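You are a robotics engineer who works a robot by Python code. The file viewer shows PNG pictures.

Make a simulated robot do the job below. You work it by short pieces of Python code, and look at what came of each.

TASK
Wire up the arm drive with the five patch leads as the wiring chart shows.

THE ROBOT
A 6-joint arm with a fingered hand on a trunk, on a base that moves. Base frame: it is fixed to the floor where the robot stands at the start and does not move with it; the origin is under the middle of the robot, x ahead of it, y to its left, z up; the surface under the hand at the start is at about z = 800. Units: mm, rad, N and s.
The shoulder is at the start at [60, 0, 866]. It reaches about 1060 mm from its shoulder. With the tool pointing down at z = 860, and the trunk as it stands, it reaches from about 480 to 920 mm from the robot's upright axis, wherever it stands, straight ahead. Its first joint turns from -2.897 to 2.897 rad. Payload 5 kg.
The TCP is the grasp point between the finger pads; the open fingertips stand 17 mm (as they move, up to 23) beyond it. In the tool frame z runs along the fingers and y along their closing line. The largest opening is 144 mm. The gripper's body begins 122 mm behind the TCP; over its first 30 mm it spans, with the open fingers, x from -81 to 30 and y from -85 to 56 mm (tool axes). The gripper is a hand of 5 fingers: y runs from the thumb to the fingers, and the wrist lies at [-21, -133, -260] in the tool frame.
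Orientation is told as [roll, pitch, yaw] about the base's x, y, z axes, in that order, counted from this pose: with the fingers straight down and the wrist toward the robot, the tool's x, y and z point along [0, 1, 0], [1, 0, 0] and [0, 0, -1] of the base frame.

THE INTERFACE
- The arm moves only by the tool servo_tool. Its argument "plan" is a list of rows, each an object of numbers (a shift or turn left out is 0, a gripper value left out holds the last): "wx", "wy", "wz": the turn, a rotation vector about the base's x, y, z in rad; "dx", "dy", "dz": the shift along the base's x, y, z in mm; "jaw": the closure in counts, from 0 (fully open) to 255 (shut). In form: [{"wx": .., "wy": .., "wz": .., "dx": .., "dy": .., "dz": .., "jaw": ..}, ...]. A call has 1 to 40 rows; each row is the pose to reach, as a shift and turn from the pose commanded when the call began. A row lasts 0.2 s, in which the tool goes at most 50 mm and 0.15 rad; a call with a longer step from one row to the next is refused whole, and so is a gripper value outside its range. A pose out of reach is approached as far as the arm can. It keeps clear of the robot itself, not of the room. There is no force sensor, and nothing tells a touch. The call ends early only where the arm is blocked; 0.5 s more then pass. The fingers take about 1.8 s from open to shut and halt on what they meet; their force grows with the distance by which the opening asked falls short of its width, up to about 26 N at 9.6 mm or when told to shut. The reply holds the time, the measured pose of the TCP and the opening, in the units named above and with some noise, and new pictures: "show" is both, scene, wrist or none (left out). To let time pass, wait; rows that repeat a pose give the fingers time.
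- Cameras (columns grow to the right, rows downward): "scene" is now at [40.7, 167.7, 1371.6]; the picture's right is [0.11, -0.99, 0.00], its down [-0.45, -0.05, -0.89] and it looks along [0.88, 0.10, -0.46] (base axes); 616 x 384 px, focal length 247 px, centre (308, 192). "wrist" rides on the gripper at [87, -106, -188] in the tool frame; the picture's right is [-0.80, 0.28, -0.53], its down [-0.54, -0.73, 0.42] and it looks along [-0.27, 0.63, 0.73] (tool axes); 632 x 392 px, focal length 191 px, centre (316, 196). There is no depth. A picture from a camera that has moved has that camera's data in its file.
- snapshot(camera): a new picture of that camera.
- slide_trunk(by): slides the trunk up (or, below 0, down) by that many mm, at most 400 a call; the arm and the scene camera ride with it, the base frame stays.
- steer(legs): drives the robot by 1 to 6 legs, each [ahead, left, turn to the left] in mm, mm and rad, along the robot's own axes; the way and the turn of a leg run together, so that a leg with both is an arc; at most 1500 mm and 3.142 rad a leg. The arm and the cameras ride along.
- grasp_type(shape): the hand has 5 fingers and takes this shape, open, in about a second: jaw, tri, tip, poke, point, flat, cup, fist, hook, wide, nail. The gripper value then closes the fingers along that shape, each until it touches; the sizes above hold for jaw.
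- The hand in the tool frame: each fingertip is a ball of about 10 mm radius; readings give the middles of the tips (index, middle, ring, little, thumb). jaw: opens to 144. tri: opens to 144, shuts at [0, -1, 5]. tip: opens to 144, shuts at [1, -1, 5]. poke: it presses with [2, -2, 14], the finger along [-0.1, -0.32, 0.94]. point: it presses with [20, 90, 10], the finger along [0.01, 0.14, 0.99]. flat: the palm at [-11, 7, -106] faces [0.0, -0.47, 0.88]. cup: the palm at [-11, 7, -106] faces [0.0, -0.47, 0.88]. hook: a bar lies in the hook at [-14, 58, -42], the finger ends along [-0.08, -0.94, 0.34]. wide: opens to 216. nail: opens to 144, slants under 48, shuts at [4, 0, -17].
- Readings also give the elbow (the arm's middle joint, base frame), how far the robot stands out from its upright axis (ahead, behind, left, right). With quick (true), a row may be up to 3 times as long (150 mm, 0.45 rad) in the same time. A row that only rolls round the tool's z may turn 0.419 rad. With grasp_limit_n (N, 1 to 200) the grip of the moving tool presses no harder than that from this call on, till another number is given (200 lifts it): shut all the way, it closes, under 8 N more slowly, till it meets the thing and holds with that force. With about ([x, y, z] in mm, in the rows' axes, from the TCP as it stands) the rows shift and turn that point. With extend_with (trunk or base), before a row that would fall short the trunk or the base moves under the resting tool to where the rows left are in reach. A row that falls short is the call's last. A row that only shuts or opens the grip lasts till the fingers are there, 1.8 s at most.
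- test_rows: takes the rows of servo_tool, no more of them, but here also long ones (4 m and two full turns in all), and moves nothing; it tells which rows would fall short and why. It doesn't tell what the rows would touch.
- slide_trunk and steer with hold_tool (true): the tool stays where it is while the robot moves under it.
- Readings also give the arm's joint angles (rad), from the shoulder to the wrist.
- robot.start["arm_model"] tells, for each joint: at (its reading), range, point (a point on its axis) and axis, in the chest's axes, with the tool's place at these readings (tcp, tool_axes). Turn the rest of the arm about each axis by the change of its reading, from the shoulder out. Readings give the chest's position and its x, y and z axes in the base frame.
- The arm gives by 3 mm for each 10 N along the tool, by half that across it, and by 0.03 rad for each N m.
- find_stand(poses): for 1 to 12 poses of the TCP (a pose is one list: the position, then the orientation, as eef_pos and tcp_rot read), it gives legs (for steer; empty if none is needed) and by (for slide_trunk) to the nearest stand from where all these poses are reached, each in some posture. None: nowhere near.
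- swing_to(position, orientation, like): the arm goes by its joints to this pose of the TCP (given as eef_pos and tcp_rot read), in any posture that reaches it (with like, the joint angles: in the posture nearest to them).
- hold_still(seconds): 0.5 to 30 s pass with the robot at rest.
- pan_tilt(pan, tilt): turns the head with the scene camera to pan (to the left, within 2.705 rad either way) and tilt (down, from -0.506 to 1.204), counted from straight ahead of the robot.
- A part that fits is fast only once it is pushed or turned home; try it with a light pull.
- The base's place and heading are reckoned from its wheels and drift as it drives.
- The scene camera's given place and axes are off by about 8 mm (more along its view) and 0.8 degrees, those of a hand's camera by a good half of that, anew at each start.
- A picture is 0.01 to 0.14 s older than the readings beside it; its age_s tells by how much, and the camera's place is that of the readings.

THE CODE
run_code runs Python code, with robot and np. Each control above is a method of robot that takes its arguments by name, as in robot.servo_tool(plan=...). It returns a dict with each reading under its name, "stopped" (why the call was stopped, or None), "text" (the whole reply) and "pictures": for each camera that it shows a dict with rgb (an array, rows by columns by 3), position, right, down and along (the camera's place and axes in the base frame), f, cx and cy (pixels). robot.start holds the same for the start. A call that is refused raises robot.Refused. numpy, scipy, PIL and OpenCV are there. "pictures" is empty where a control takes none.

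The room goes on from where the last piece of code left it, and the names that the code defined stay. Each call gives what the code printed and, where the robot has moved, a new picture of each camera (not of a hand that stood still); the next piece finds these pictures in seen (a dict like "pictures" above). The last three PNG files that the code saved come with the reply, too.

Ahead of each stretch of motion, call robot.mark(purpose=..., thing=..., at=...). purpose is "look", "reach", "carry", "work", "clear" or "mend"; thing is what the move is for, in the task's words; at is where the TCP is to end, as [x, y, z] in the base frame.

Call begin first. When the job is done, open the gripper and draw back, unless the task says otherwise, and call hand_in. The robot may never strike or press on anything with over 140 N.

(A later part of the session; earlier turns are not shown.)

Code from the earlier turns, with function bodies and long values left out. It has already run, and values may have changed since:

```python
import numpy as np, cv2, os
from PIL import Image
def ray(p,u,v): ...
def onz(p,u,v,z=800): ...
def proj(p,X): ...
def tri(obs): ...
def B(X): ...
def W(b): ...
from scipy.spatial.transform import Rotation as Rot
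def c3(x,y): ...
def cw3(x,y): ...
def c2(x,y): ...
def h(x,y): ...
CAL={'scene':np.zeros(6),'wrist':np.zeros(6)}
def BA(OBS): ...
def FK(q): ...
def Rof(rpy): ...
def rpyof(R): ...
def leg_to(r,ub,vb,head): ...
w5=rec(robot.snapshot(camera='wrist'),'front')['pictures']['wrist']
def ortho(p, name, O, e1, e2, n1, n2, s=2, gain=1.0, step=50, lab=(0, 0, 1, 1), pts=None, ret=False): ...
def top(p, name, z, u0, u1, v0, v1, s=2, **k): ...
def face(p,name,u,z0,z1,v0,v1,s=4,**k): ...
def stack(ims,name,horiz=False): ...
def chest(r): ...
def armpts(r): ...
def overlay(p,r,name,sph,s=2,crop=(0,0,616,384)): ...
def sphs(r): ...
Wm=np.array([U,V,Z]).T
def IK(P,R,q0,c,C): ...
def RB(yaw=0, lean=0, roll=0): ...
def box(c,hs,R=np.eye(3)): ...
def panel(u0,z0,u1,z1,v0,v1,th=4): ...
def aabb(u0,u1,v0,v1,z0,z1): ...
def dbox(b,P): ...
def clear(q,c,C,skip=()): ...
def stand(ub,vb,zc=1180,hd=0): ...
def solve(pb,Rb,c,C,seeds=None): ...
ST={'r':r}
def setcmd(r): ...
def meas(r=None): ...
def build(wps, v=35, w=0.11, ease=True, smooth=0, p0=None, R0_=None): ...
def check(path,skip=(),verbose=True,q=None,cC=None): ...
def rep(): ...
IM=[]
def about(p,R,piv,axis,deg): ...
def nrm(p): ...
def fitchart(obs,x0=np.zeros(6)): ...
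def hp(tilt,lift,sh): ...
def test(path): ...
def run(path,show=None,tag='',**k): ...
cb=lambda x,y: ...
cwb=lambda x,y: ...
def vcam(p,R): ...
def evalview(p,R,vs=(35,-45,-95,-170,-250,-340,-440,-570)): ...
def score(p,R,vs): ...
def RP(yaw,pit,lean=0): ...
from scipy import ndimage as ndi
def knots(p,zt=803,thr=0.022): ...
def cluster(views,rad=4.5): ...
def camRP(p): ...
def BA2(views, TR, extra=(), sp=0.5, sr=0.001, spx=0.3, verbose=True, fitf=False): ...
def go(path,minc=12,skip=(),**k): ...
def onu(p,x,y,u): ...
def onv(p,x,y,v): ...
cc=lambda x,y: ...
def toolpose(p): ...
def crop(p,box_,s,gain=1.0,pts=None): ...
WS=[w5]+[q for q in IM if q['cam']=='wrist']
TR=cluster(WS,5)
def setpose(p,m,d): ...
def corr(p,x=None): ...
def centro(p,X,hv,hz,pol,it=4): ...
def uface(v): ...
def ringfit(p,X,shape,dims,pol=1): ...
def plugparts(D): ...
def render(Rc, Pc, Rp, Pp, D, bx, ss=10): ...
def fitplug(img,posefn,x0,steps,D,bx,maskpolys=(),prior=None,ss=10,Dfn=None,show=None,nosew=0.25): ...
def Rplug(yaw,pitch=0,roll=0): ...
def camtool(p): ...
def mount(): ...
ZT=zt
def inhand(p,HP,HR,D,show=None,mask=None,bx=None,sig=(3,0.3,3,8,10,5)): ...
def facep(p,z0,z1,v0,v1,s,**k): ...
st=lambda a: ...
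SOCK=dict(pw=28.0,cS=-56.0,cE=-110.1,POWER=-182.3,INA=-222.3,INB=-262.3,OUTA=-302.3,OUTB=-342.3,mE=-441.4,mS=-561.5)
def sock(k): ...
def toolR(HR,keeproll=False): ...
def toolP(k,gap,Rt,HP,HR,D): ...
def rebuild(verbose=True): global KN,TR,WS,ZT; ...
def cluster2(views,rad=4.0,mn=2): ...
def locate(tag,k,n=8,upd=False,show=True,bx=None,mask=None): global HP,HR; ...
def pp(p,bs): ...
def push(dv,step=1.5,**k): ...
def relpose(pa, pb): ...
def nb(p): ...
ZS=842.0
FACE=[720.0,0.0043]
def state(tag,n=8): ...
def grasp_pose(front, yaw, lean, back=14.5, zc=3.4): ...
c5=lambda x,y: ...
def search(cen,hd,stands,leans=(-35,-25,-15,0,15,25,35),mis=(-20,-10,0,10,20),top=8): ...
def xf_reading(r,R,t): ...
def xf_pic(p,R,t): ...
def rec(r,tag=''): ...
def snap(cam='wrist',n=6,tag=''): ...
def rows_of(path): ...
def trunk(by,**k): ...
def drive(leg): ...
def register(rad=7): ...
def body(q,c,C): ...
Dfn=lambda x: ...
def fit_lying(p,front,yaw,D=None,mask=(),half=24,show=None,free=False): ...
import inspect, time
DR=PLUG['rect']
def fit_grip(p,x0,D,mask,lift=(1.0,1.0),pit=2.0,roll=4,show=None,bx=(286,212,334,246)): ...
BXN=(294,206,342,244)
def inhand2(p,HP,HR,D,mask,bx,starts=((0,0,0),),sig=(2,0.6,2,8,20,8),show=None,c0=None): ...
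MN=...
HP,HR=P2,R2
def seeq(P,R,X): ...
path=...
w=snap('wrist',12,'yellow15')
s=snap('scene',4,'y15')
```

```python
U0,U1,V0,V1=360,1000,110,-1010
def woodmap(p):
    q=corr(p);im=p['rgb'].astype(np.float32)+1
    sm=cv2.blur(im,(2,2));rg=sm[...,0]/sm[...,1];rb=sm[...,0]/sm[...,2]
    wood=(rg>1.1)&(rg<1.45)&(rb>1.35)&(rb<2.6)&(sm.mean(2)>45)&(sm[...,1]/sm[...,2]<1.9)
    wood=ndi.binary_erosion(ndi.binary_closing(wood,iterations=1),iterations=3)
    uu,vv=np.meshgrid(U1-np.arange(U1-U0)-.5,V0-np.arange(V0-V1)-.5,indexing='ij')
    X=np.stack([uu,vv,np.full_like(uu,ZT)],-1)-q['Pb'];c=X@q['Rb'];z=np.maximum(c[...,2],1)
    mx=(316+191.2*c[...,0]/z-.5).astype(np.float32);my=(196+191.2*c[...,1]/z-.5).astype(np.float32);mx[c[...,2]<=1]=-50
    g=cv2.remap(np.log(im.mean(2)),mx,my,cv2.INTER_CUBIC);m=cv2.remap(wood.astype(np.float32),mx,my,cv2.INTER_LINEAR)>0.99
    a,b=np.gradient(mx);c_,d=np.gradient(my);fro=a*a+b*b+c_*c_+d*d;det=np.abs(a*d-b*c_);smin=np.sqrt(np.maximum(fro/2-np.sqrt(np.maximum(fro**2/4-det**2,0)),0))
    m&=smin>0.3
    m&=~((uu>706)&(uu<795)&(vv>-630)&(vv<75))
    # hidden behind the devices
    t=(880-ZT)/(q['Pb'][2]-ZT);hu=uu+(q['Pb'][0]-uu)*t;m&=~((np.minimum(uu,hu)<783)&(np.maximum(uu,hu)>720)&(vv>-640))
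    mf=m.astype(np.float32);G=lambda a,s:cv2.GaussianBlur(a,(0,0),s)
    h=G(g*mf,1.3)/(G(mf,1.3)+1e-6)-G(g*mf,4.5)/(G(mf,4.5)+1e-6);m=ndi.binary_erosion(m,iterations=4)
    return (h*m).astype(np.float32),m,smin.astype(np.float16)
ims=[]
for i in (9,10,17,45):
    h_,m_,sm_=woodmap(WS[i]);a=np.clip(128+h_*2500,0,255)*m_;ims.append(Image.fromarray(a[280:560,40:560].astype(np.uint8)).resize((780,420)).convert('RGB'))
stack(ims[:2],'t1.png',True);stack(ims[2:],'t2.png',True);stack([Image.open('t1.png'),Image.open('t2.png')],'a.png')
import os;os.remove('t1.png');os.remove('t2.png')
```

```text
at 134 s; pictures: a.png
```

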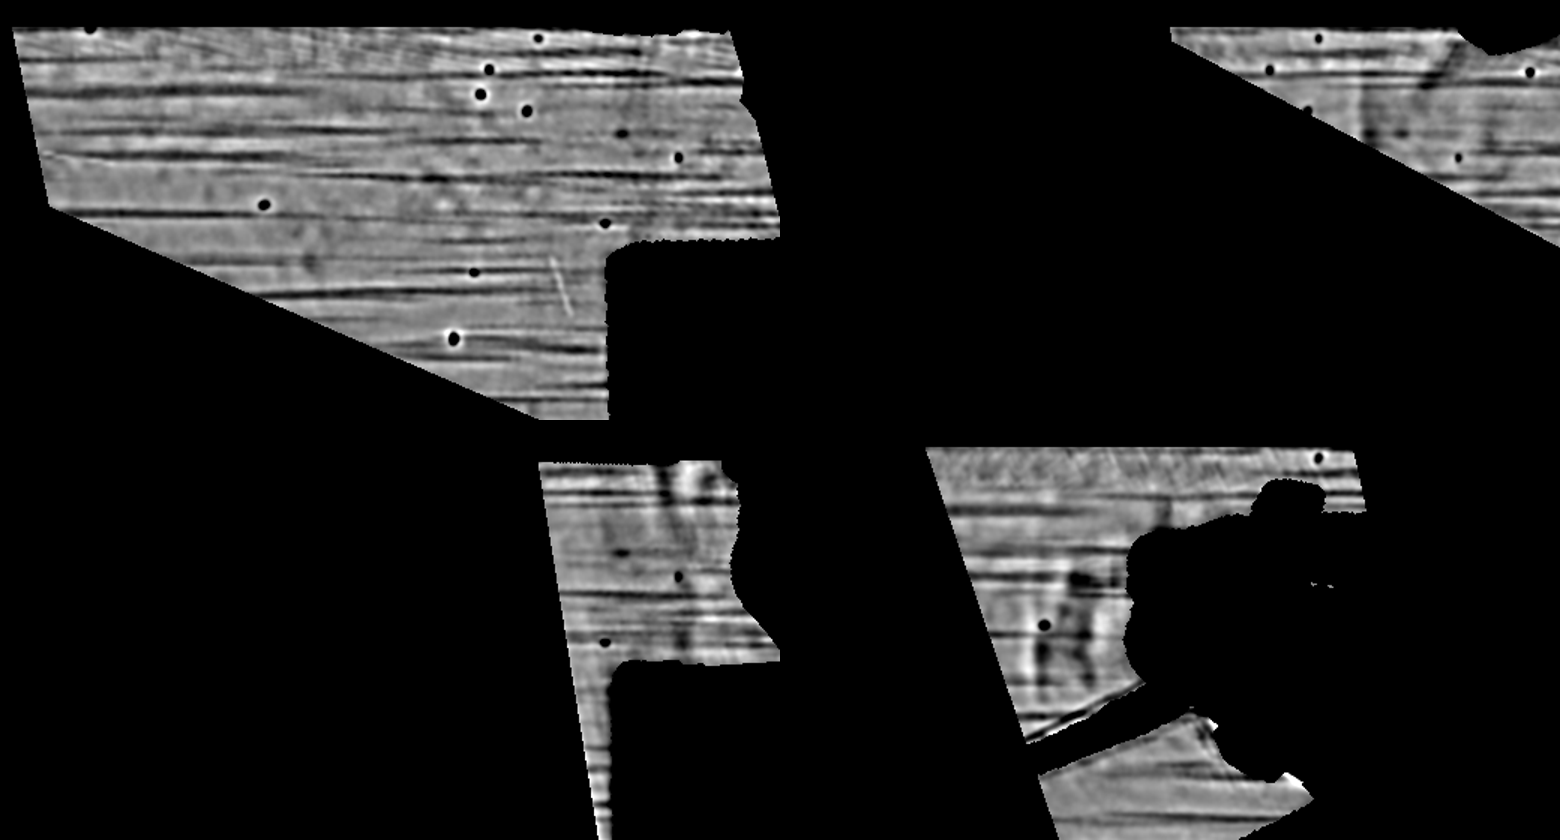

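```python
import scipy.sparse as sp_, scipy.sparse.linalg as spl
def prep(p):
    h_,m_,sm_=woodmap(p);q=corr(p);p['wm']=(h_.astype(np.float16),m_,sm_,q['Rb'].copy(),q['Pb'].copy(),ZT)
def lk(ref,mr,p,iu,iv,hu,hv):
    h_,m_=p['wm'][:2];pad=6
    a=h_[iu-hu-pad:iu+hu+pad,iv-hv-pad:iv+hv+pad].astype(np.float32);am=m_[iu-hu-pad:iu+hu+pad,iv-hv-pad:iv+hv+pad].astype(np.float32)
    gy,gx=np.gradient(ref);s=np.zeros(2);ok=None
    for it in range(7):
        M=np.float32([[1,0,pad+s[1]],[0,1,pad+s[0]]]);f=lambda z:cv2.warpAffine(z,M,(2*hv,2*hu),flags=cv2.INTER_LINEAR|cv2.WARP_INVERSE_MAP)
        b=f(a);ok=(f(am)>0.99)&mr
        if ok.sum()<0.7*ok.size: return None
        A=np.c_[gy[ok],gx[ok],ref[ok],np.ones(ok.sum())];H=A.T@A;co=np.linalg.solve(H+np.diag([1e-6,2e-5,1e-9,1e-9]),A.T@b[ok])
        if co[2]<0.3: return None
        d=-co[:2]/co[2];s=s+np.clip(d,-1,1)
        if np.abs(s).max()>4.5: return None
        if np.abs(d).max()<0.03: break
    r=b[ok]-A@co;v=(r**2).mean()
    if v>0.4*b[ok].var(): return None
    return s,H[:2,:2]*co[2]**2/(max(v,4e-6)*30)
def patches():
    pts=[(int(U1-k[0]),int(V0-k[1]),7,7,1) for k in KN]+[(iu,iv,12,16,0) for iu in range(20,U1-U0-20,24) for iv in range(24,V0-V1-24,32)];obs=[];n=0
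    for iu,iv,hu,hv,kn in pts:
        if iu<hu+7 or iv<hv+7 or iu>U1-U0-hu-7 or iv>V0-V1-hv-7: continue
        sl=np.s_[iu-hu:iu+hu,iv-hv:iv+hv];vs=[i for i,p in enumerate(WS) if p['wm'][1][sl].mean()>0.75]
        if len(vs)<2: continue
        best=None
        for r_ in sorted(vs,key=lambda i:-min(float(WS[i]['wm'][2][iu,iv]),0.6)*WS[i]['wm'][1][sl].mean()+1e-4*i)[:2]:
            ref=WS[r_]['wm'][0][sl].astype(np.float32);mr=ndi.binary_erosion(WS[r_]['wm'][1][sl],border_value=1);o=[]
            for i in vs:
                if i!=r_:
                    t=lk(ref,mr,WS[i],iu,iv,hu,hv)
                    if t is not None: o.append((i,)+t)
            if o and (best is None or len(o)+1>len(best)): best=o+[(r_,np.zeros(2),np.mean([a[2] for a in o],0))]
            if len(o)>=0.7*(len(vs)-1): break
        if not best: continue
        for i,s,Hh in best:
            _,_,sm_,Rb,Pb,zt=WS[i]['wm'];X=np.array([U1-iu-s[0],V0-iv-s[1],zt]);c=(X-Pb)@Rb
            if not kn: Hh=np.diag([Hh[0,0]-Hh[0,1]**2/(Hh[1,1]+0.3),1e-3])
            Cv=np.linalg.inv(Hh+1e-4*np.eye(2))+np.eye(2)*(0.07/float(sm_[iu,iv]))**2
            obs.append((i,n,c[0]/c[2],c[1]/c[2],*np.linalg.cholesky(np.linalg.inv(Cv)).T.ravel(),X[0],X[1]))
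        n+=1
    return np.array(obs),n
t0=time.time()
for p in WS: prep(p)
OB,NP=patches();print(OB.shape,NP,time.time()-t0,np.bincount(OB[:,0].astype(int),minlength=len(WS)))
# socket sightings
SO=[];ims=[]
for i,ks in ((10,['POWER','INA','INB','OUTA','OUTB']),(45,['cS','cE','POWER'])):
    for k in ks:
        rect=k in('cS','cE','INA','INB');X0=sock(k)+([0,0,-1.8] if i==45 else 0)
        X,dm=ringfit(WS[i],X0,'r' if rect else 'o',(6.7,4.8) if rect else (3.4,3.4));a=proj(corr(WS[i]),W(X));SO.append((WS[i],k,a[0],a[1]));print(i,k,X,dm)
        ims.append(facep(WS[i],X[2]-10,X[2]+10,X[1]+12,X[1]-12,8,gain=1.6,pts=[(X[1],X[2])]))
stack(ims,'a.png',True)
```

```text
(2833, 10) 388 14.926328420639038 [ 14  60  69  62  33  51 127 143 153 135  40  40  74  59  60  74  65  69  70  69  67  69  69  68  67  71  69  69  73  30  31  37  38  38  40  46  40
  41  40  41  41  46  83  51  57  44]
10 POWER [ 719.22 -180.6   843.28] [-0.34  3.4 ]
10 INA [ 719.04 -222.04  841.48] [6.83 6.79]
10 INB [ 718.87 -262.68  841.97] [4.89 5.01]
10 OUTA [ 718.7  -301.02  842.13] [2.7 3.4]
10 OUTB [ 718.53 -343.    842.77] [2.81 3.4 ]
45 cS [719.76 -55.93 839.77] [6.11 3.86]
45 cE [ 719.53 -110.47  839.65] [6.13 3.82]
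45 POWER [ 719.22 -183.27  839.53] [3.2 3.4]
at 134 s; pictures: a.png
```

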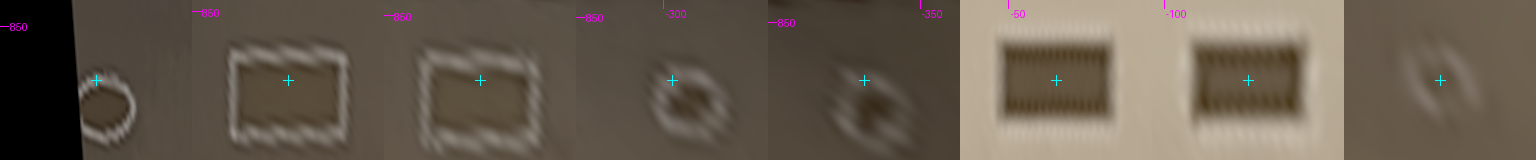

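```python
SO=[];ims=[]
for i,ks in ((10,['POWER','INA','INB','OUTA','OUTB']),(45,['cS','cE','POWER'])):
    for k in ks:
        rect=k in('cS','cE','INA','INB');X0=sock(k)+[0,-0.4,-2]
        X,dm=ringfit(WS[i],X0,'r' if rect else 'o',(6.7,4.8) if rect else (3.4,3.4));a=proj(corr(WS[i]),W(X));SO.append((WS[i],k,a[0],a[1]));print(i,k,X,dm)
        ims.append(facep(WS[i],X[2]-10,X[2]+10,X[1]+12,X[1]-12,8,gain=1.6,pts=[(X[1],X[2])]))
stack(ims,'a.png',True)
SK=list(SOCK);SOCK0=dict(SOCK)
def BA3(OB,NP,verbose=True,sp=0.9,sr=0.0016,apply=True):
    global ZT,ZS,FACE
    nv=len(WS);RP_=[camRP(p) for p in WS];Rs=np.array([a[0] for a in RP_]);Ps=np.array([a[1] for a in RP_]);stn=np.array([p.get('stand',0) for p in WS]);ns=stn.max()+1
    cs=np.array([Ps[stn==k].mean(0) if (stn==k).any() else np.zeros(3) for k in range(ns)])
    vi=OB[:,0].astype(int);pi=OB[:,1].astype(int);dn=np.c_[OB[:,2:4],np.ones(len(OB))];L=OB[:,4:8].reshape(-1,2,2)
    idx={id(p):i for i,p in enumerate(WS)};so=[a for a in SO if id(a[0]) in idx];si=np.array([idx[id(a[0])] for a in so]);sk=np.array([SK.index(a[1]) for a in so]);suv=np.array([a[2:4] for a in so])
    T0=np.array([np.bincount(pi,OB[:,8+k],NP)/np.bincount(pi,minlength=NP) for k in (0,1)]).T
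    # globals: mount6, zt, face u, face slope, socket height, socket v's, stands (3 each, the first held)
    g=np.r_[CAL['wrist'],ZT,FACE[0],FACE[1],ZS-ZT,[SOCK[k] for k in SK],np.zeros(3*ns)];ng=len(g);d=np.zeros((nv,6));T=T0.copy()
    def poses(g,d):
        R=Rs@Rot.from_rotvec(g[:3]).as_matrix()@Rot.from_rotvec(d[:,:3]).as_matrix();P=Ps+Rs@g[3:6]+d[:,3:]
        so_=g[-3*ns:].reshape(ns,3)[stn];Rz=Rot.from_euler('z',so_[:,2:]).as_matrix()
        return Rz@R,np.einsum('nij,nj->ni',Rz,P-cs[stn])+cs[stn]+np.c_[so_[:,:2],np.zeros(nv)]
    def res(g,d,T):
        R,P=poses(g,d);r=np.einsum('nij,nj->ni',R[vi],dn);X=P[vi,:2]+r[:,:2]*((g[6]-P[vi,2])/r[:,2])[:,None]
        v=g[10+sk];S=np.c_[g[7]+g[8]*v,v,np.full(len(v),g[6]+g[9])];c=np.einsum('nji,nj->ni',R[si],S-P[si])
        return np.r_[np.einsum('nij,nj->ni',L,X-T[pi]).ravel(),((191.2*c[:,:2]/c[:,2:]+[316,196]-suv)/0.2).ravel()]
    gp=np.r_[np.zeros(6),800,720,0.004,41,[SOCK0[k] for k in SK],np.zeros(3*ns)];gs=np.r_[[.008]*3,[8]*3,10,5,.01,5,[3]*len(SK),1e-3,1e-3,1e-6,[3,3,.005]*(ns-1)]
    ds=np.tile([sr]*3+[sp]*3,nv);rv=np.repeat(np.r_[vi,si],2);N=len(rv);n1=2*len(vi)
    for it in range(8):
        r=res(g,d,T);e2=np.repeat((r.reshape(-1,2)**2).sum(1),2);wt=1/np.sqrt(1+e2/(9 if it<2 else 4))
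        Jg=np.array([(res(g+np.eye(ng)[k]*1e-5,d,T)-r)/1e-5 for k in range(ng)]).T
        Jd=np.array([(res(g,d+np.eye(6)[k]*1e-5,T)-r)/1e-5 for k in range(6)]).T
        A=sp_.hstack([sp_.csr_matrix(Jg),sp_.csr_matrix((Jd.ravel(),(np.repeat(np.arange(N),6),(rv[:,None]*6+np.arange(6)).ravel())),shape=(N,6*nv)),
            sp_.csr_matrix((-L.ravel(),(np.repeat(np.arange(n1),2),(np.repeat(pi,2)[:,None]*2+np.arange(2)).ravel())),shape=(N,2*NP))]).tocsr()
        A=sp_.diags(wt)@A;pw=1/np.r_[gs,ds,np.full(2*NP,30.)]**2;H=(A.T@A).toarray()+np.diag(pw)
        dx=-np.linalg.solve(H,A.T@(wt*r)+pw*np.r_[g-gp,d.ravel(),(T-T0).ravel()]);g=g+dx[:ng];d=d+dx[ng:ng+6*nv].reshape(nv,6);T=T+dx[ng+6*nv:].reshape(-1,2)
    r=res(g,d,T);Cv=np.linalg.inv(H);sd=np.sqrt(np.diag(Cv))
    if verbose:
        print('mount',np.degrees(g[:3]),g[3:6],'+-',sd[3:6],'ZT %.2f+-%.2f face %.2f+-%.2f %.4f hs %.2f+-%.2f'%(g[6],sd[6],g[7],sd[7],g[8],g[9],sd[9]),'stands',g[-3*ns+3:]*np.tile([1,1,57.3],ns-1),'med %.2f'%np.median(np.abs(r[:n1:2])))
        print({k:round(g[10+j],1) for j,k in enumerate(SK)},'sock res px',np.round(r[n1:]*.2,1),'view d rms',d[:,3:].std(0),np.degrees(d[:,:3].std(0)))
    if apply:
        R,P=poses(g,d);CAL['wrist']=g[:6].copy();ZT=g[6];FACE=[g[7],g[8]];ZS=g[6]+g[9]
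        for j,k in enumerate(SK): SOCK[k]=g[10+j]
        for p,Rn,Pn in zip(WS,R,P):
            Rw_=Wm@Rn;p['fix']=dict(rgb=p['rgb'],position=W(Pn),right=Rw_[:,0],down=Rw_[:,1],along=Rw_[:,2],f=p['f'],cx=p['cx'],cy=p['cy'],cam='wrist',done=1,Rb=Rn,Pb=Pn)
    return g,d,Cv,ng
t0=time.time();g,d,Cv,ng=BA3(OB,NP,apply=False);print(time.time()-t0);print(np.round(d[:,3:],1)[[9,10,17,20,27,31,35,38,41,45]])
```

```text
10 POWER [ 719.22 -181.56  839.81] [3.48 3.4 ]
10 INA [ 719.04 -222.04  839.65] [6.83 4.86]
10 INB [ 718.87 -262.6   839.44] [6.76 4.82]
10 OUTA [ 718.7  -303.2   839.31] [3.37 3.4 ]
10 OUTB [ 718.53 -344.04  838.96] [3.47 3.4 ]
45 cS [719.76 -55.93 839.76] [7.14 4.95]
45 cE [ 719.53 -110.47  839.64] [6.13 3.82]
45 POWER [ 719.22 -183.27  839.52] [3.2 3.4]
mount [ 0.07  0.04 -0.27] [ -0.47   6.24 -14.44] +- [0.33 0.36 0.57] ZT 799.91+-0.67 face 719.77+-0.54 0.0061 hs 41.62+-0.51 stands [ 0.75 -0.13 -0.03] med 0.21
{'pw': np.float64(28.0), 'cS': np.float64(-55.5), 'cE': np.float64(-109.6), 'POWER': np.float64(-181.7), 'INA': np.float64(-221.8), 'INB': np.float64(-261.8), 'OUTA': np.float64(-301.8), 'OUTB': np.float64(-341.9), 'mE': np.float64(-441.6), 'mS': np.float64(-561.5)} sock res px [ 0.  -0.   0.   0.   0.  -0.   0.   0.  -0.  -0.1 -0.  -0.  -0.  -0.  -0.   0. ] view d rms [0.63 0.59 0.53] [0.03 0.04 0.04]
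1.333061933517456
[[-0.1  0.1 -0.2]
 [-0.5 -0.2  0.7]
 [ 0.1 -0.7 -0.1]
 [ 0.5  0.2 -0.4]
 [ 0.3  0.6  0.3]
 [-0.3  0.2 -0. ]
 [ 0.3  0.   0.4]
 [ 0.7 -0.2 -0.4]
 [ 0.3  1.   0.1]
 [ 0.5  0.1  0.5]]
at 134 s; pictures: a.png
```

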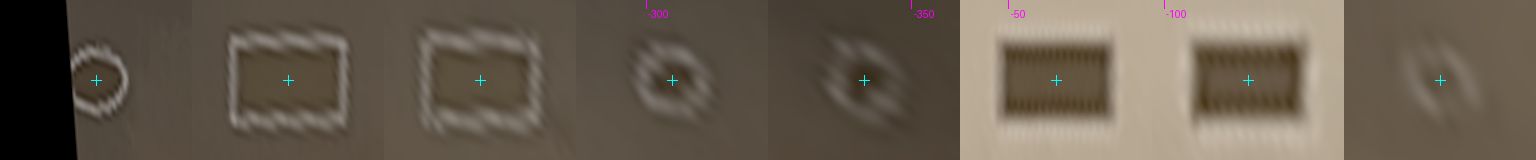

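```python
g,d,Cv,ng=BA3(OB,NP,verbose=False)
def rebuild(verbose=False):
    global WS,OB,NP
    WS=[w5]+[q for q in IM if q['cam']=='wrist']
    for p in WS:
        if 'wm' not in p: prep(p)
    OB,NP=patches();g,d,Cv,ng=BA3(OB,NP,verbose=verbose);i=len(WS)-1
    if verbose: print('obs',(OB[:,0]==i).sum(),'d',d[i,3:],np.degrees(d[i,:3]),'sd',np.sqrt(np.diag(Cv))[ng+6*i+3:ng+6*i+6])
    return d,None
NRM=np.array([1,-FACE[1],0]);NRM/=np.linalg.norm(NRM)
w=WS[-1];sh=[]
for p in [q for q in WS if q.get('tag') in('yellow13','yellow14','yellow15')]:
    P2,R2=inhand2(p,HP,HR,DR,MN,BXN,starts=((-4,0,0),),sig=(2,0.5,2,8,15,6),show=sh)
stack(sh,'a.png');print(ST['r']['fingertips'])
```

```text
x [-0.31  0.22  1.06 -1.2  -0.11  9.42] sd [0.25 0.33 0.41 0.59 0.79 1.21] e 6.30 
   centre [  1.35  -1.   -14.15] tip [25.61 -0.67 -8.11] side 0.8 lean -14.0 roll -12.6
x [ 0.41  0.33  0.81  1.46 -5.67 -7.6 ] sd [0.19 0.23 0.34 0.48 0.69 1.25] e 5.55 
   centre [  2.06  -0.9  -14.4 ] tip [ 26.8   -1.56 -10.81] side -1.5 lean -8.2 roll 3.4
x [ 0.92  0.71  1.93 -1.43 -7.5  -4.05] sd [0.14 0.19 0.29 0.59 0.85 0.88] e 5.62 
   centre [  2.57  -0.52 -13.28] tip [ 27.4    0.13 -10.4 ] side 1.5 lean -6.6 roll 0.6
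[[4.0, 14.4, -16.6], [-11.7, -2.9, -82.9], [-36.1, -5.6, -92.9], [-53.5, -6.6, -100.1], [4.9, -17.2, -18.6]]
at 134 s; pictures: a.png
```

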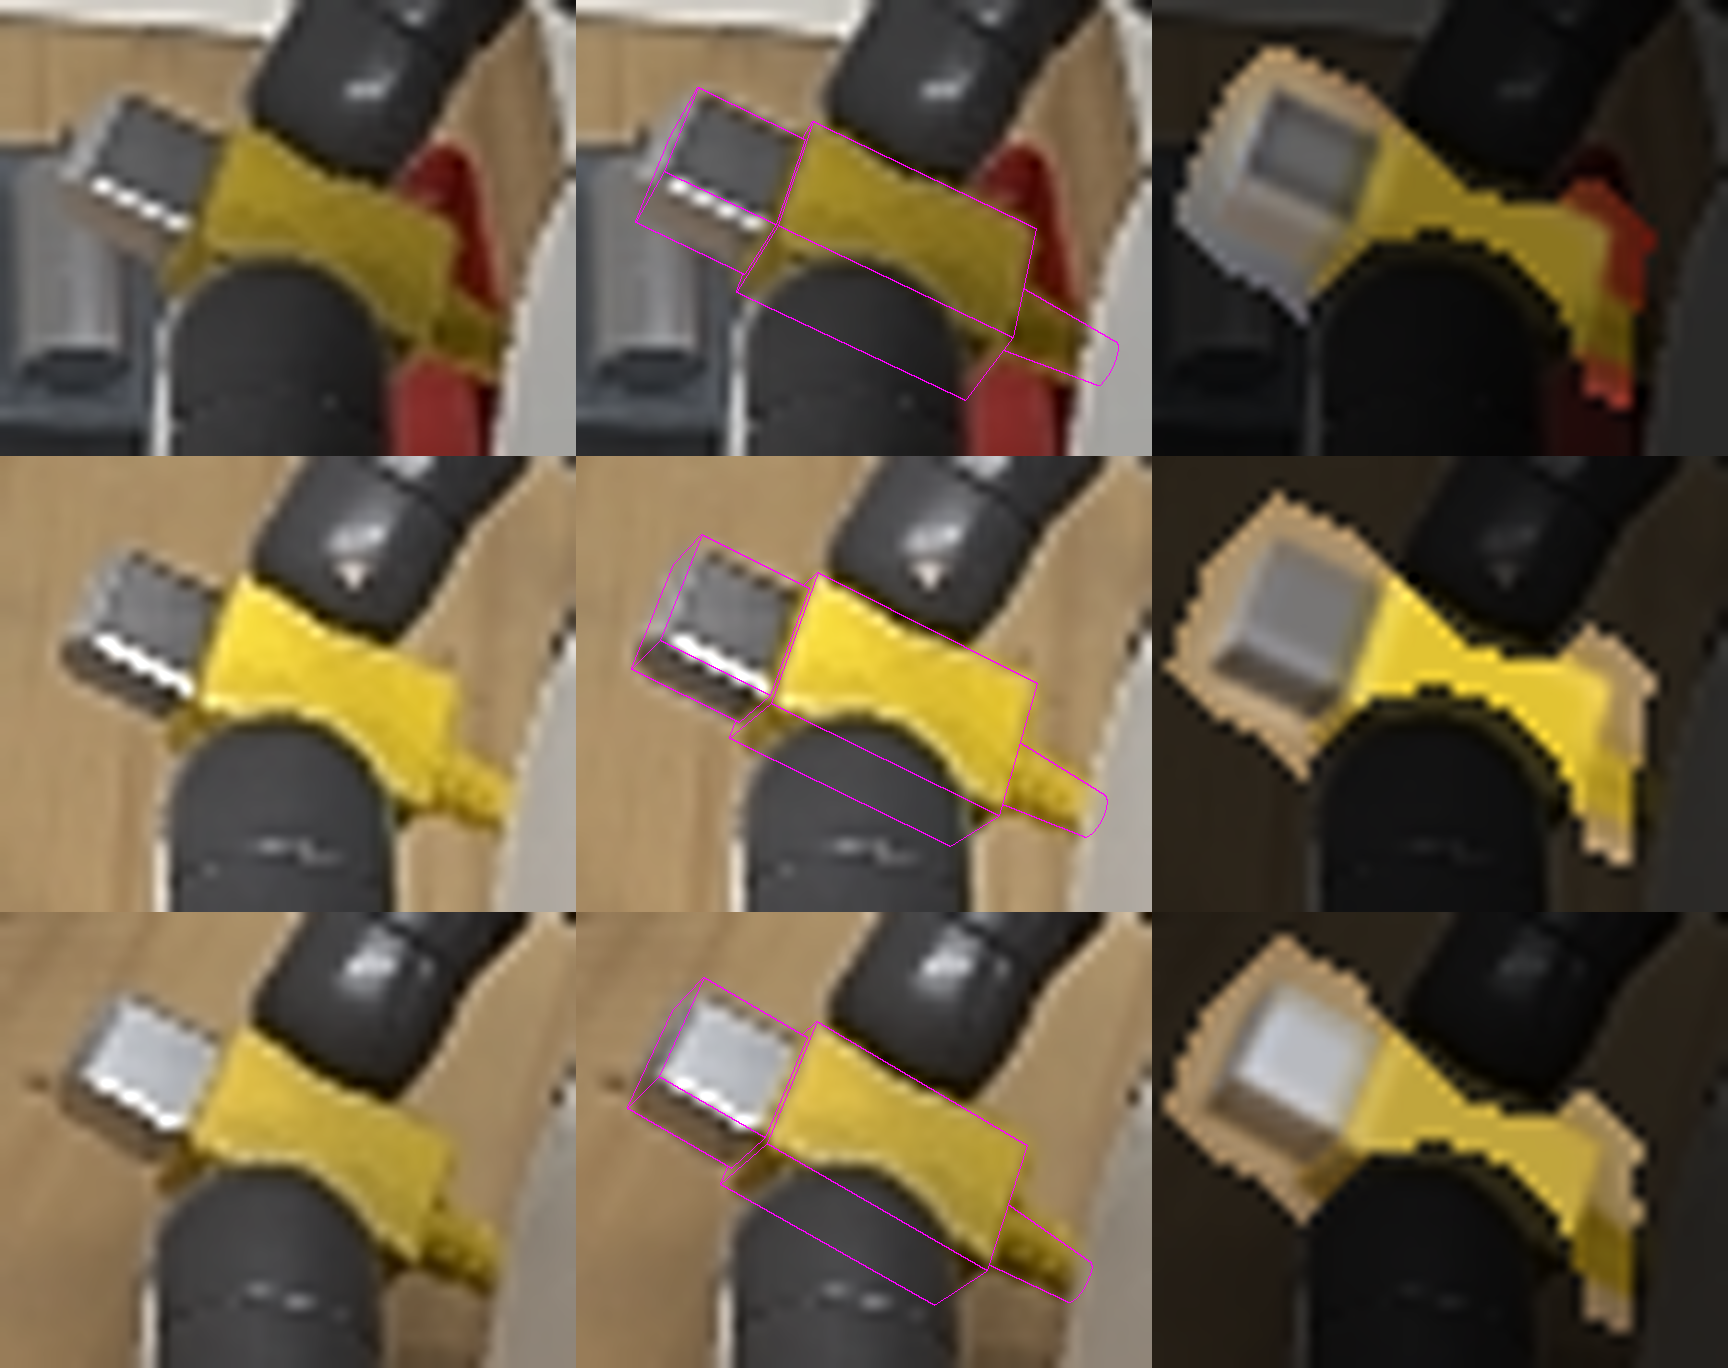

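```python
def setH(c,lean,side=0,roll=0):
    R=np.diag([1,-1,-1.])@Rplug(0,-lean,0)@Rplug(-side,0,roll);return np.array(c,float)+R[:,0]*13,R
HP,HR=setH((2.2,-0.8,-14.0),-9,0.5);print(HP,HR[:,0],HP+HR[:,0]*12)
D=DR;Rt=toolR(HR,keeproll=True);tp,tR=camtool(w);off=tp-ST['p'];print('off',off,Rot.from_matrix(tR@ST['R'].T).as_rotvec(degrees=True))
Pn=toolP('INA',7,Rt,HP,HR,DR)-[0.5,1.0,-0.5];print(Pn)
robot.mark(purpose='carry',thing='yellow lead to DUAL DRIVER IN A',at=W(Pn).tolist())
path=build([(Pn+[-22,2,4],Rt,255,16),(Pn,Rt,255,7)],smooth=1)
go(path,skip=('dev',))
def aim(tag,k,D,mask,bx,starts=((0,0,0),),sig=(1.5,0.5,1.5,5,7,4),fit=True,n=10):
    w=snap('wrist',n,tag=tag);rebuild();tp,tR=camtool(w);e_=B(ST['r']['eef_pos'])
    print('BA',tp,'BA-cmd',tp-ST['p'],'eef-cmd',e_-ST['p'],'rot',Rot.from_matrix(tR@ST['R'].T).as_rotvec(degrees=True),'obs',(OB[:,0]==len(WS)-1).sum(),'w',ST['r']['width'],ST['r']['fingertips'][0],ST['r']['fingertips'][4])
    sh=[];P2,R2=inhand2(w,HP,HR,D,mask,bx,starts,sig,sh) if fit else (HP,HR)
    for nm,(P_,R_) in (('held',(HP,HR)),('refit',(P2,R2))): print(nm,'tip-sock',tp+tR@(P_+R_[:,0]*D['nl'])-sock(k),'axis',tR@R_[:,0])
    stack(sh[:2]+[crop(w,(255,190,385,260),13,1.3,pts=pp(w,[sock(k),tp+tR@(HP+HR[:,0]*D['nl'])]))],'a.png');return w,P2,R2
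w,P2,R2=aim('yellowA_near','INA',DR,MN,BXN,starts=((0,0,0),(0,5,0)))
```

```text
[ 15.04  -0.69 -11.97] [0.99 0.01 0.16] [ 26.89  -0.58 -10.09]
off [ 0.66  1.84 -2.16] [-0.16 -0.27 -0.15]
[ 685.93 -223.37  827.85]
rows 9 maxdq 0.11 qend [-0.65  0.79  0.    1.73 -1.03  1.25  2.41] bad [] {}
t 135.8 pos [ 683.93 -221.89  829.  ] err [-2.    1.48  1.15] rot err(deg) [-0.34 -0.11  0.08] w 10.6 q [-0.653, 0.792, 0.0, 1.735, -1.038, 1.248, 2.421]
Traceback (most recent call last):
  File "code121", line 10, in aim
    w=snap('wrist',n,tag=tag);rebuild();tp,tR=camtool(w);e_=B(ST['r']['eef_pos'])
                              ~~~~~~~^^
  File "code120", line 6, in rebuild
    if 'wm' not in p: prep(p)
                      ~~~~^^^
  File "code118", line 3, in prep
    h_,m_,sm_=woodmap(p);q=corr(p);p['wm']=(h_.astype(np.float16),m_,sm_,q['Rb'].copy(),q['Pb'].copy(),ZT)
              ~~~~~~~^^^
  File "code117", line 8, in woodmap
    X=np.stack([uu,vv,np.full_like(uu,ZT)],-1)-q['Pb'];c=X@q['Rb'];z=np.maximum(c[...,2],1)
                                               ~^^^^^^
KeyError: 'Pb'
at 136 s; pictures: scene, wrist
```

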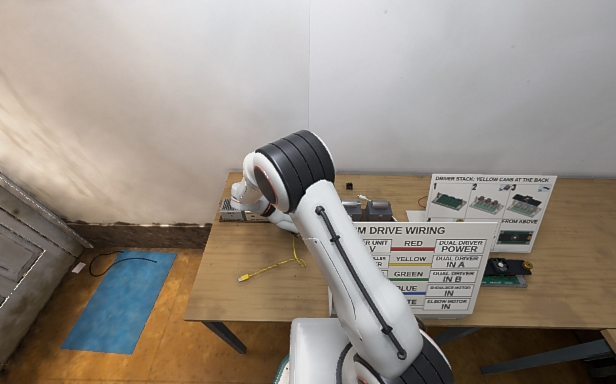

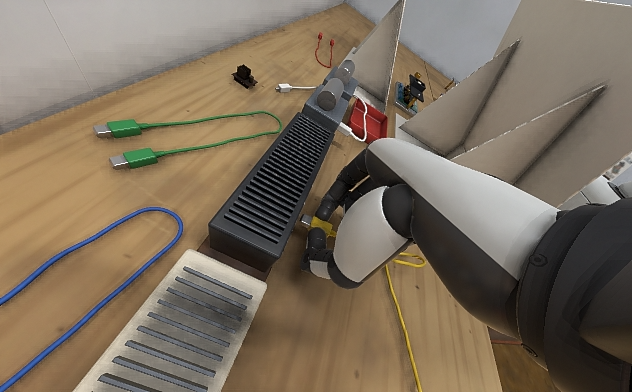

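```python
def rebuild(verbose=False):
    global WS,OB,NP
    WS=[w5]+[q for q in IM if q['cam']=='wrist']
    for p in WS:
        if 'fix' not in p: setpose(p,CAL['wrist'],np.zeros(6))
        if 'wm' not in p: prep(p)
    OB,NP=patches();g,d,Cv,ng=BA3(OB,NP,verbose=verbose);i=len(WS)-1
    if verbose: print('obs',(OB[:,0]==i).sum(),'d',d[i,3:],np.degrees(d[i,:3]),'sd',np.sqrt(np.diag(Cv))[ng+6*i+3:ng+6*i+6])
    return d,None
IM.pop()
w,P2,R2=aim('yellowA_near','INA',DR,MN,BXN,starts=((0,0,0),(0,5,0)));print(sock('INA'),ZT)
```

```text
BA [ 686.36 -222.17  827.72] BA-cmd [ 0.43  1.19 -0.13] eef-cmd [-2.    1.48  1.15] rot [-0.31 -0.15  0.02] obs 54 w 10.6 [3.8, 14.8, -16.7] [3.9, -17.3, -18.1]
x [-0.46 -0.1  -0.22  0.98  3.06 -1.71] sd [0.13 0.23 0.33 0.45 0.67 1.21] e 5.81 
   centre [  1.74  -0.9  -14.22] tip [26.19 -1.11 -8.99] side -0.5 lean -12.1 roll 1.6
x [-0.46 -0.05 -0.05  1.54  2.33 -0.64] sd [0.14 0.25 0.35 0.52 0.82 1.2 ] e 5.80 
   centre [  1.74  -0.85 -14.05] tip [26.25 -1.31 -9.14] side -1.0 lean -11.3 roll 0.5
held tip-sock [-7.08  0.32  0.45] axis [ 1.   -0.01  0.  ]
refit tip-sock [-7.56  1.04 -0.59] axis [ 1.    0.02 -0.04]
[ 718.38 -221.76  841.51] 799.8594255774588
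at 136 s; pictures: a.png
```

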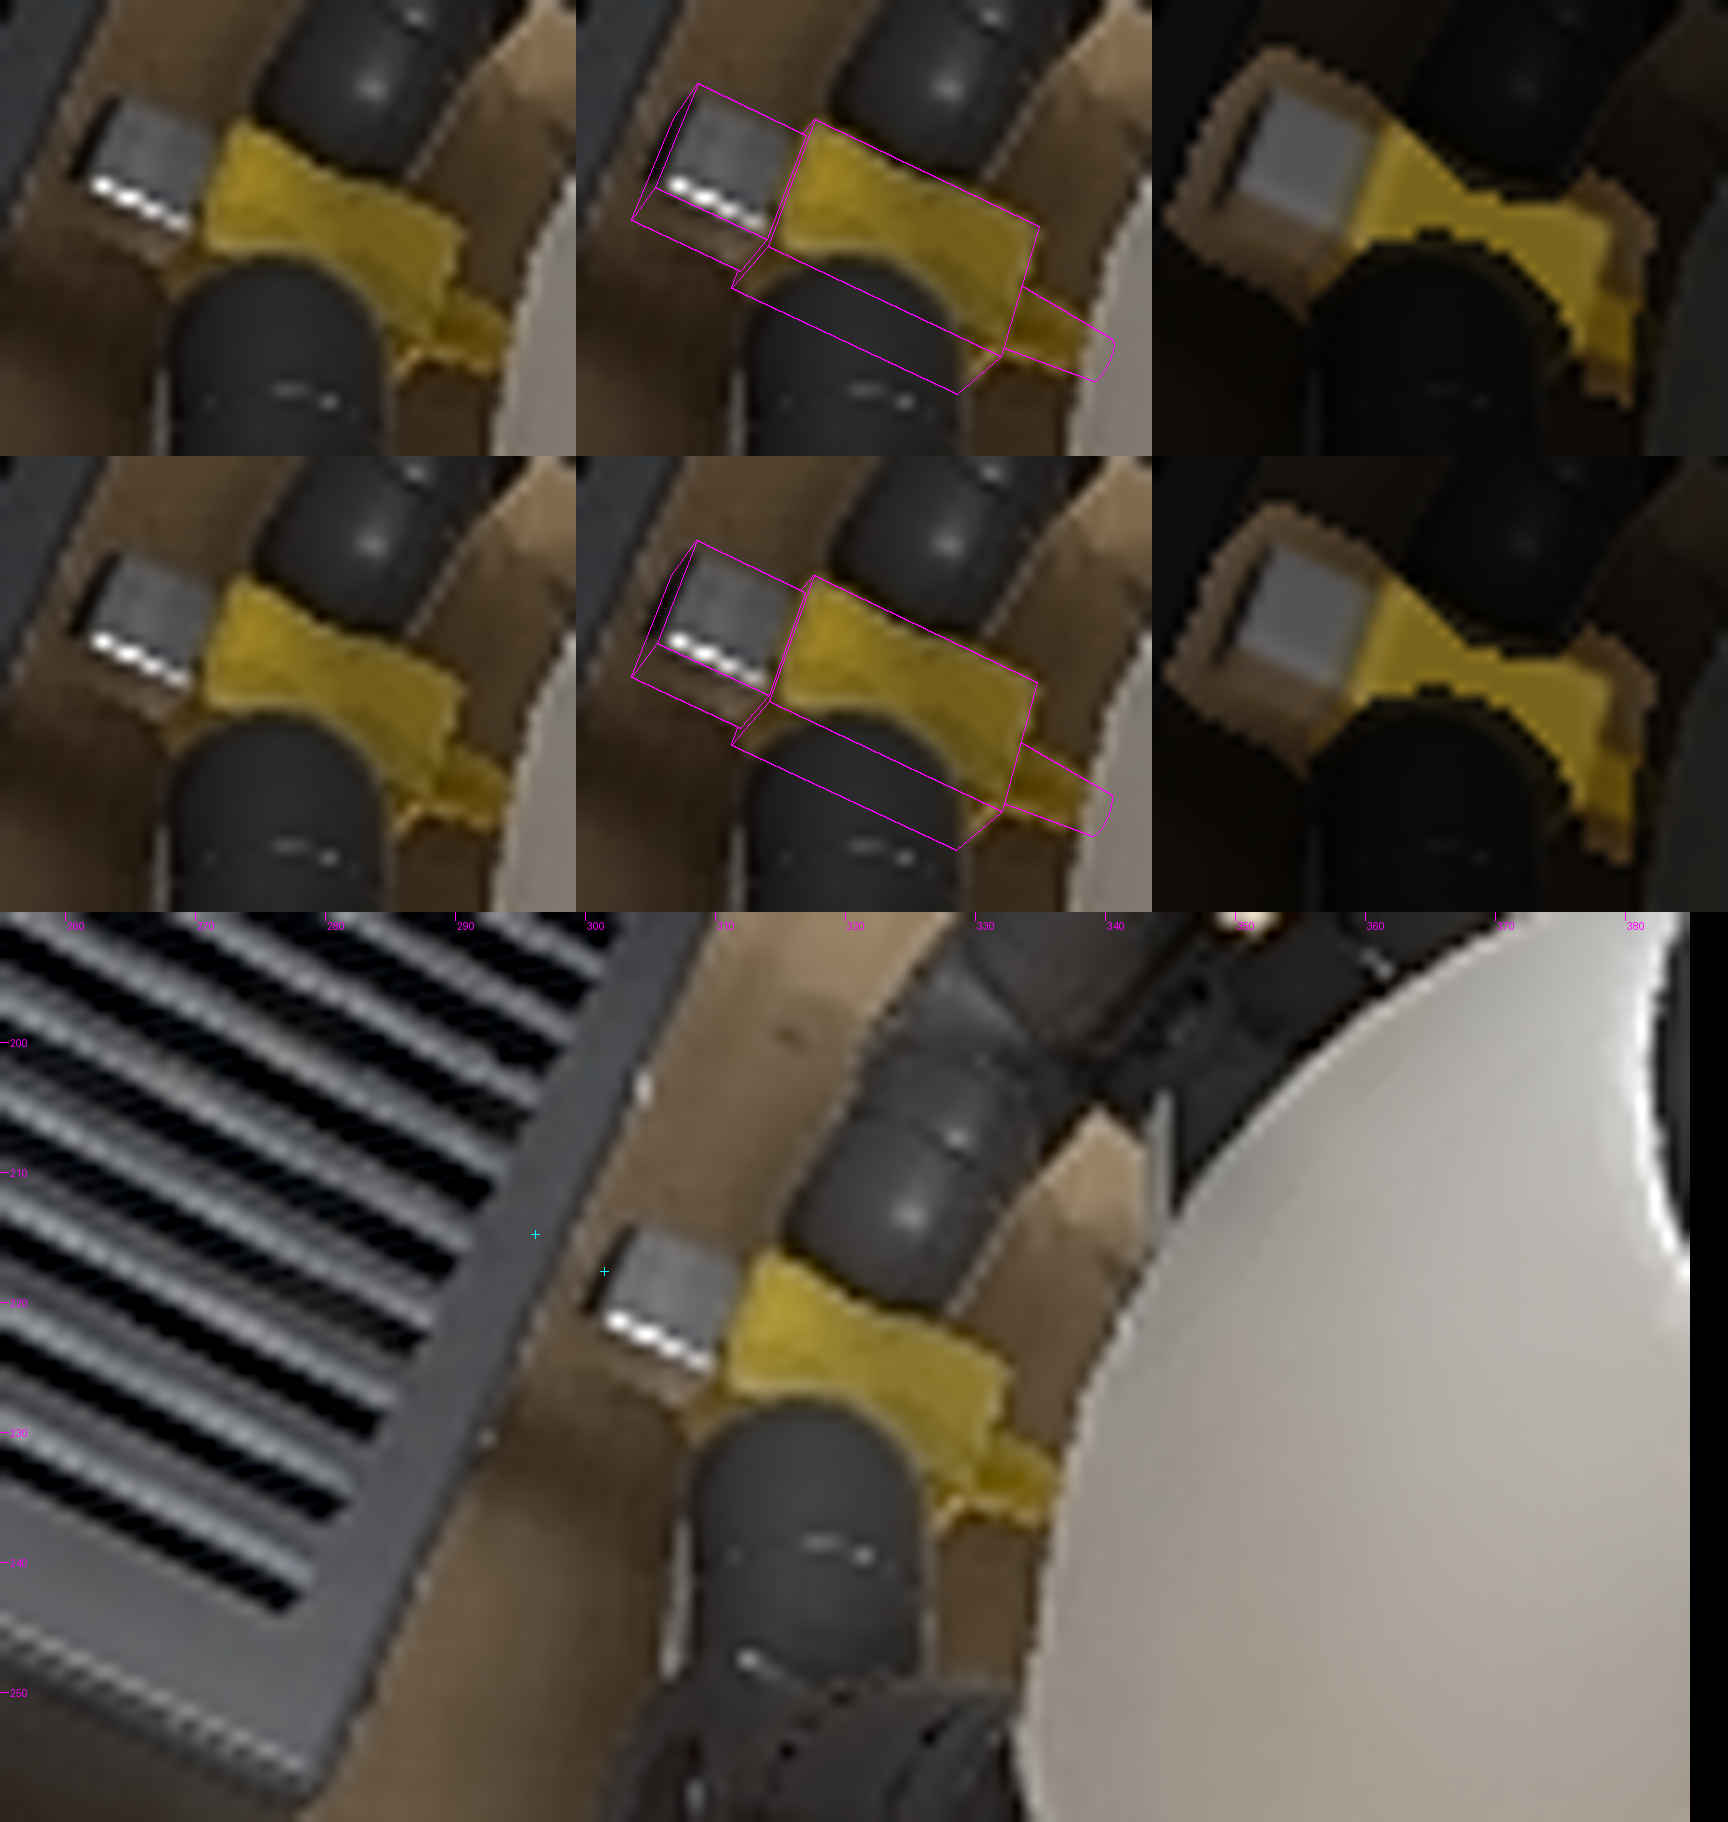

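```python
HP,HR=P2,R2
robot.mark(purpose='work',thing='push the yellow plug into DUAL DRIVER IN A',at=W(ST['p']+[20,-1,0]).tolist())
p0=ST['p'].copy()
run([(p0+[2.5,-0.5,0.2],ST['R'],255),(p0+[5,-0.9,0.3],ST['R'],255)]+[(p0+[x,-0.9,0.3],ST['R'],255) for x in (6.5,8,9.5,11,12.5)])
w,P2,R2=aim('yellowA_in1','INA',DR,MN+[[(294,206),(309,206),(308,214),(303,230),(294,244)]],BXN)
```

```text
t 137.7 pos [ 693.47 -223.51  829.6 ] err [-4.96  0.76  1.45] rot err(deg) [-0.34 -0.34 -0.03] w 10.5 q [-0.642, 0.805, 0.0, 1.709, -1.044, 1.257, 2.405]
BA [ 694.88 -222.91  828.08] BA-cmd [-3.55  1.36 -0.08] eef-cmd [-4.96  0.76  1.45] rot [-0.37 -0.27 -0.05] obs 67 w 10.5 [3.8, 14.8, -16.7] [3.2, -17.4, -18.2]
x [-1.35  0.02 -0.81  3.85  1.43  2.62] sd [0.2  0.24 0.3  0.52 0.83 1.5 ] e 5.70 
   centre [  0.39  -0.83 -14.87] tip [24.68 -2.96 -9.34] side -4.9 lean -12.8 roll -2.9
held tip-sock [ 0.94  0.29 -0.26] axis [ 1.    0.02 -0.04]
refit tip-sock [-0.64  1.94 -0.32] axis [ 0.99  0.09 -0.06]
at 138 s; pictures: scene, wrist, a.png
```

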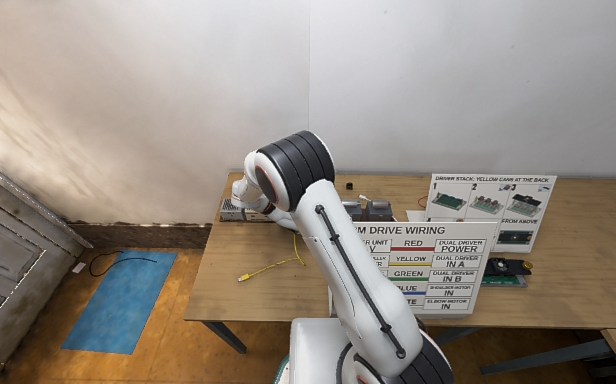

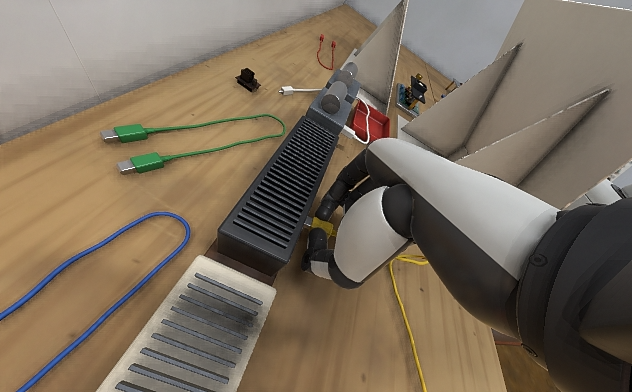

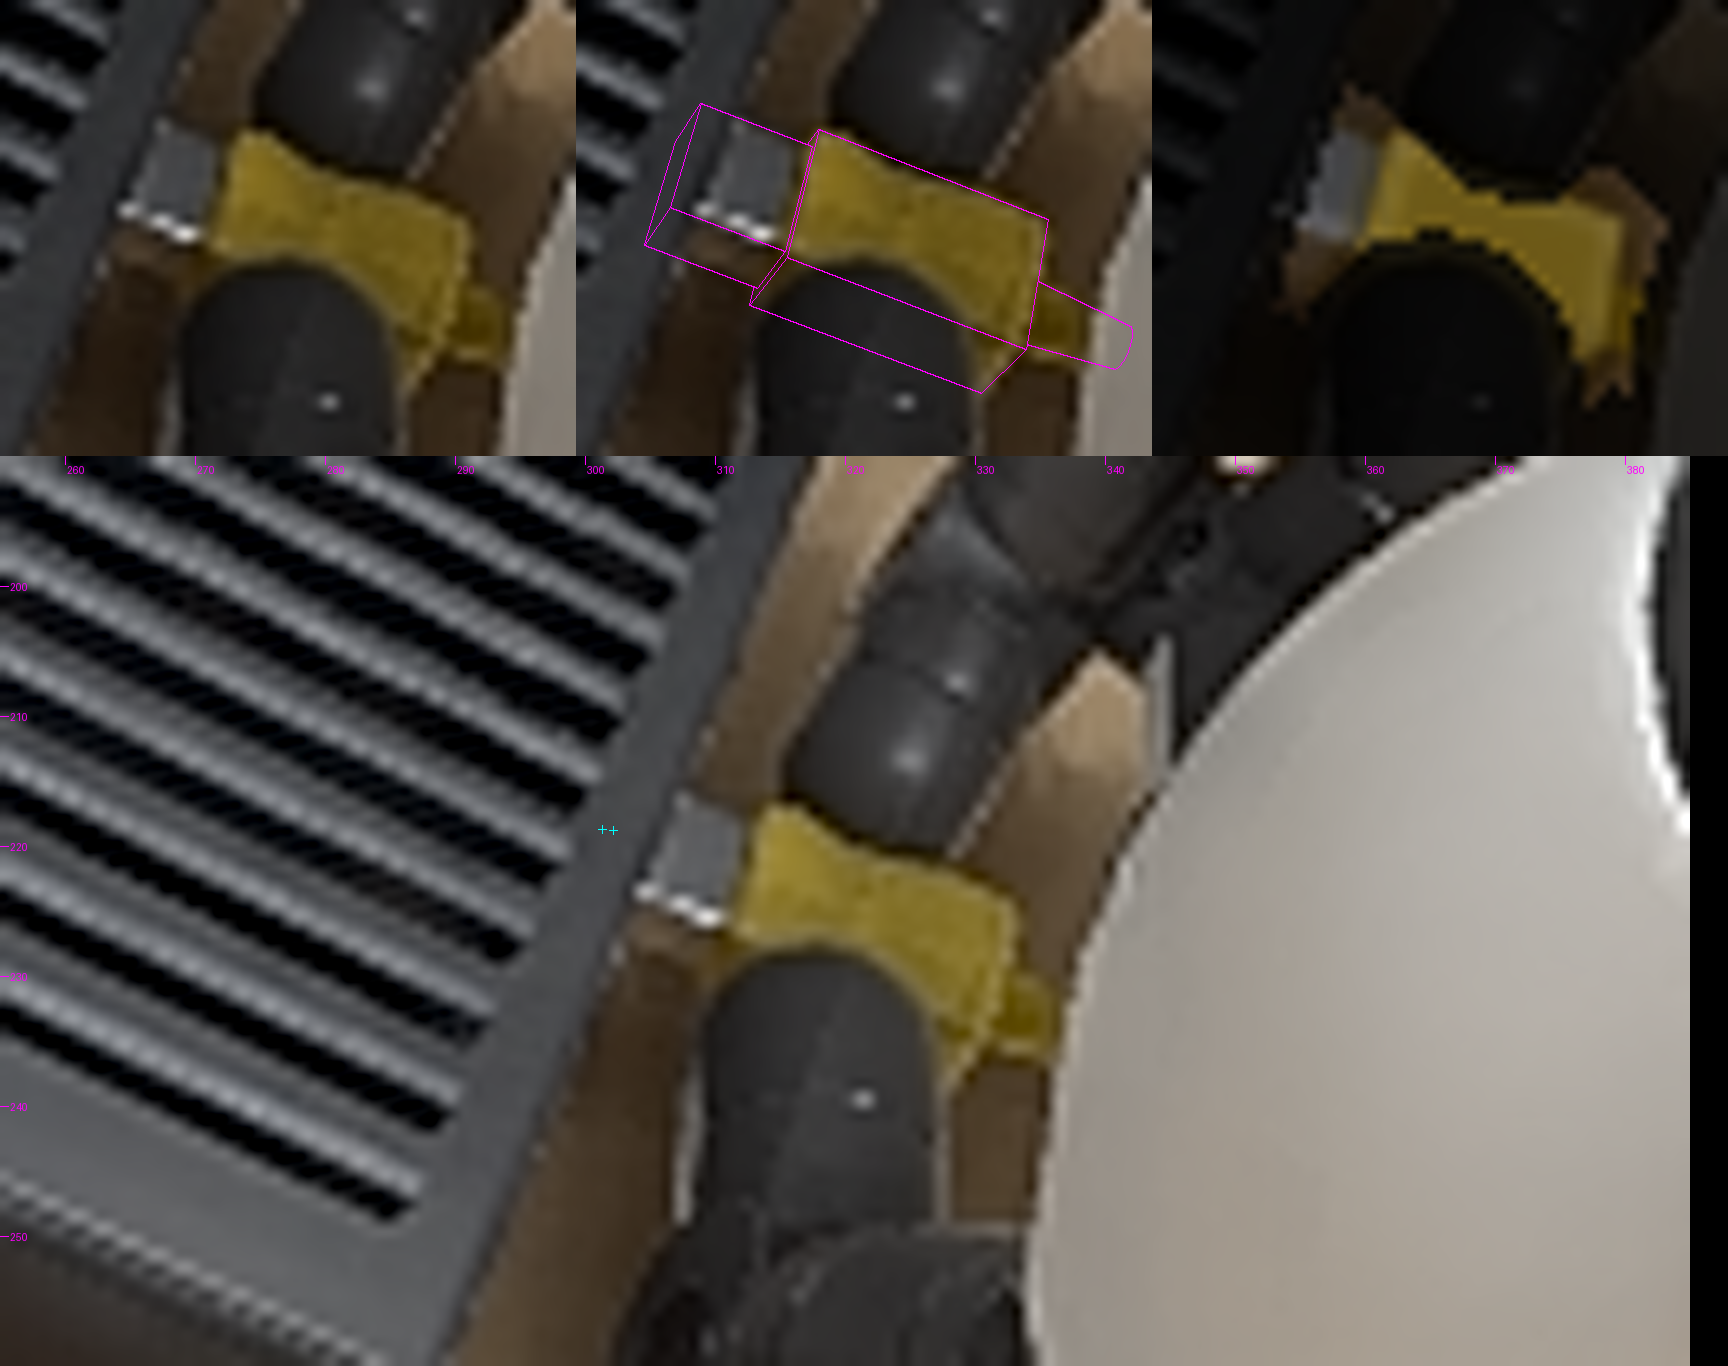

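```python
robot.mark(purpose='mend',thing='re-aim the yellow plug at IN A',at=W(ST['p']+[-7,-1,0]).tolist())
p0=ST['p'].copy()
run([(p0+[-3,0,0],ST['R'],255),(p0+[-6,-0.3,0],ST['R'],255),(p0+[-8,-1.2,0],ST['R'],255)])
w,P2,R2=aim('yellowA_back','INA',DR,MN+[[(294,206),(305.5,206),(304.5,212),(298.5,228),(294,236)]],BXN)
```

```text
t 138.8 pos [ 688.95 -224.64  826.2 ] err [-1.48  0.83 -1.95] rot err(deg) [-0.34 -0.34  0.03] w 9.9 q [-0.646, 0.796, 0.0, 1.73, -1.042, 1.246, 2.417]
BA [ 690.45 -224.33  827.32] BA-cmd [ 0.02  1.14 -0.84] eef-cmd [-1.48  0.83 -1.95] rot [-0.29 -0.27  0.02] obs 64 w 9.9 [3.8, 14.8, -16.7] [5.4, -18.3, -17.9]
x [-2.12  0.06 -0.61 -5.34  7.86  1.98] sd [0.15 0.18 0.2  0.6  0.81 1.66] e 5.40 
   centre [ -0.39  -0.79 -14.66] tip [23.16  1.11 -6.49] side 4.4 lean -19.1 roll -0.4
held tip-sock [-3.48 -1.13 -1.07] axis [ 1.    0.02 -0.04]
refit tip-sock [-6.09 -3.56 -4.18] axis [ 0.98 -0.07 -0.17]
at 139 s; pictures: scene, wrist, a.png
```

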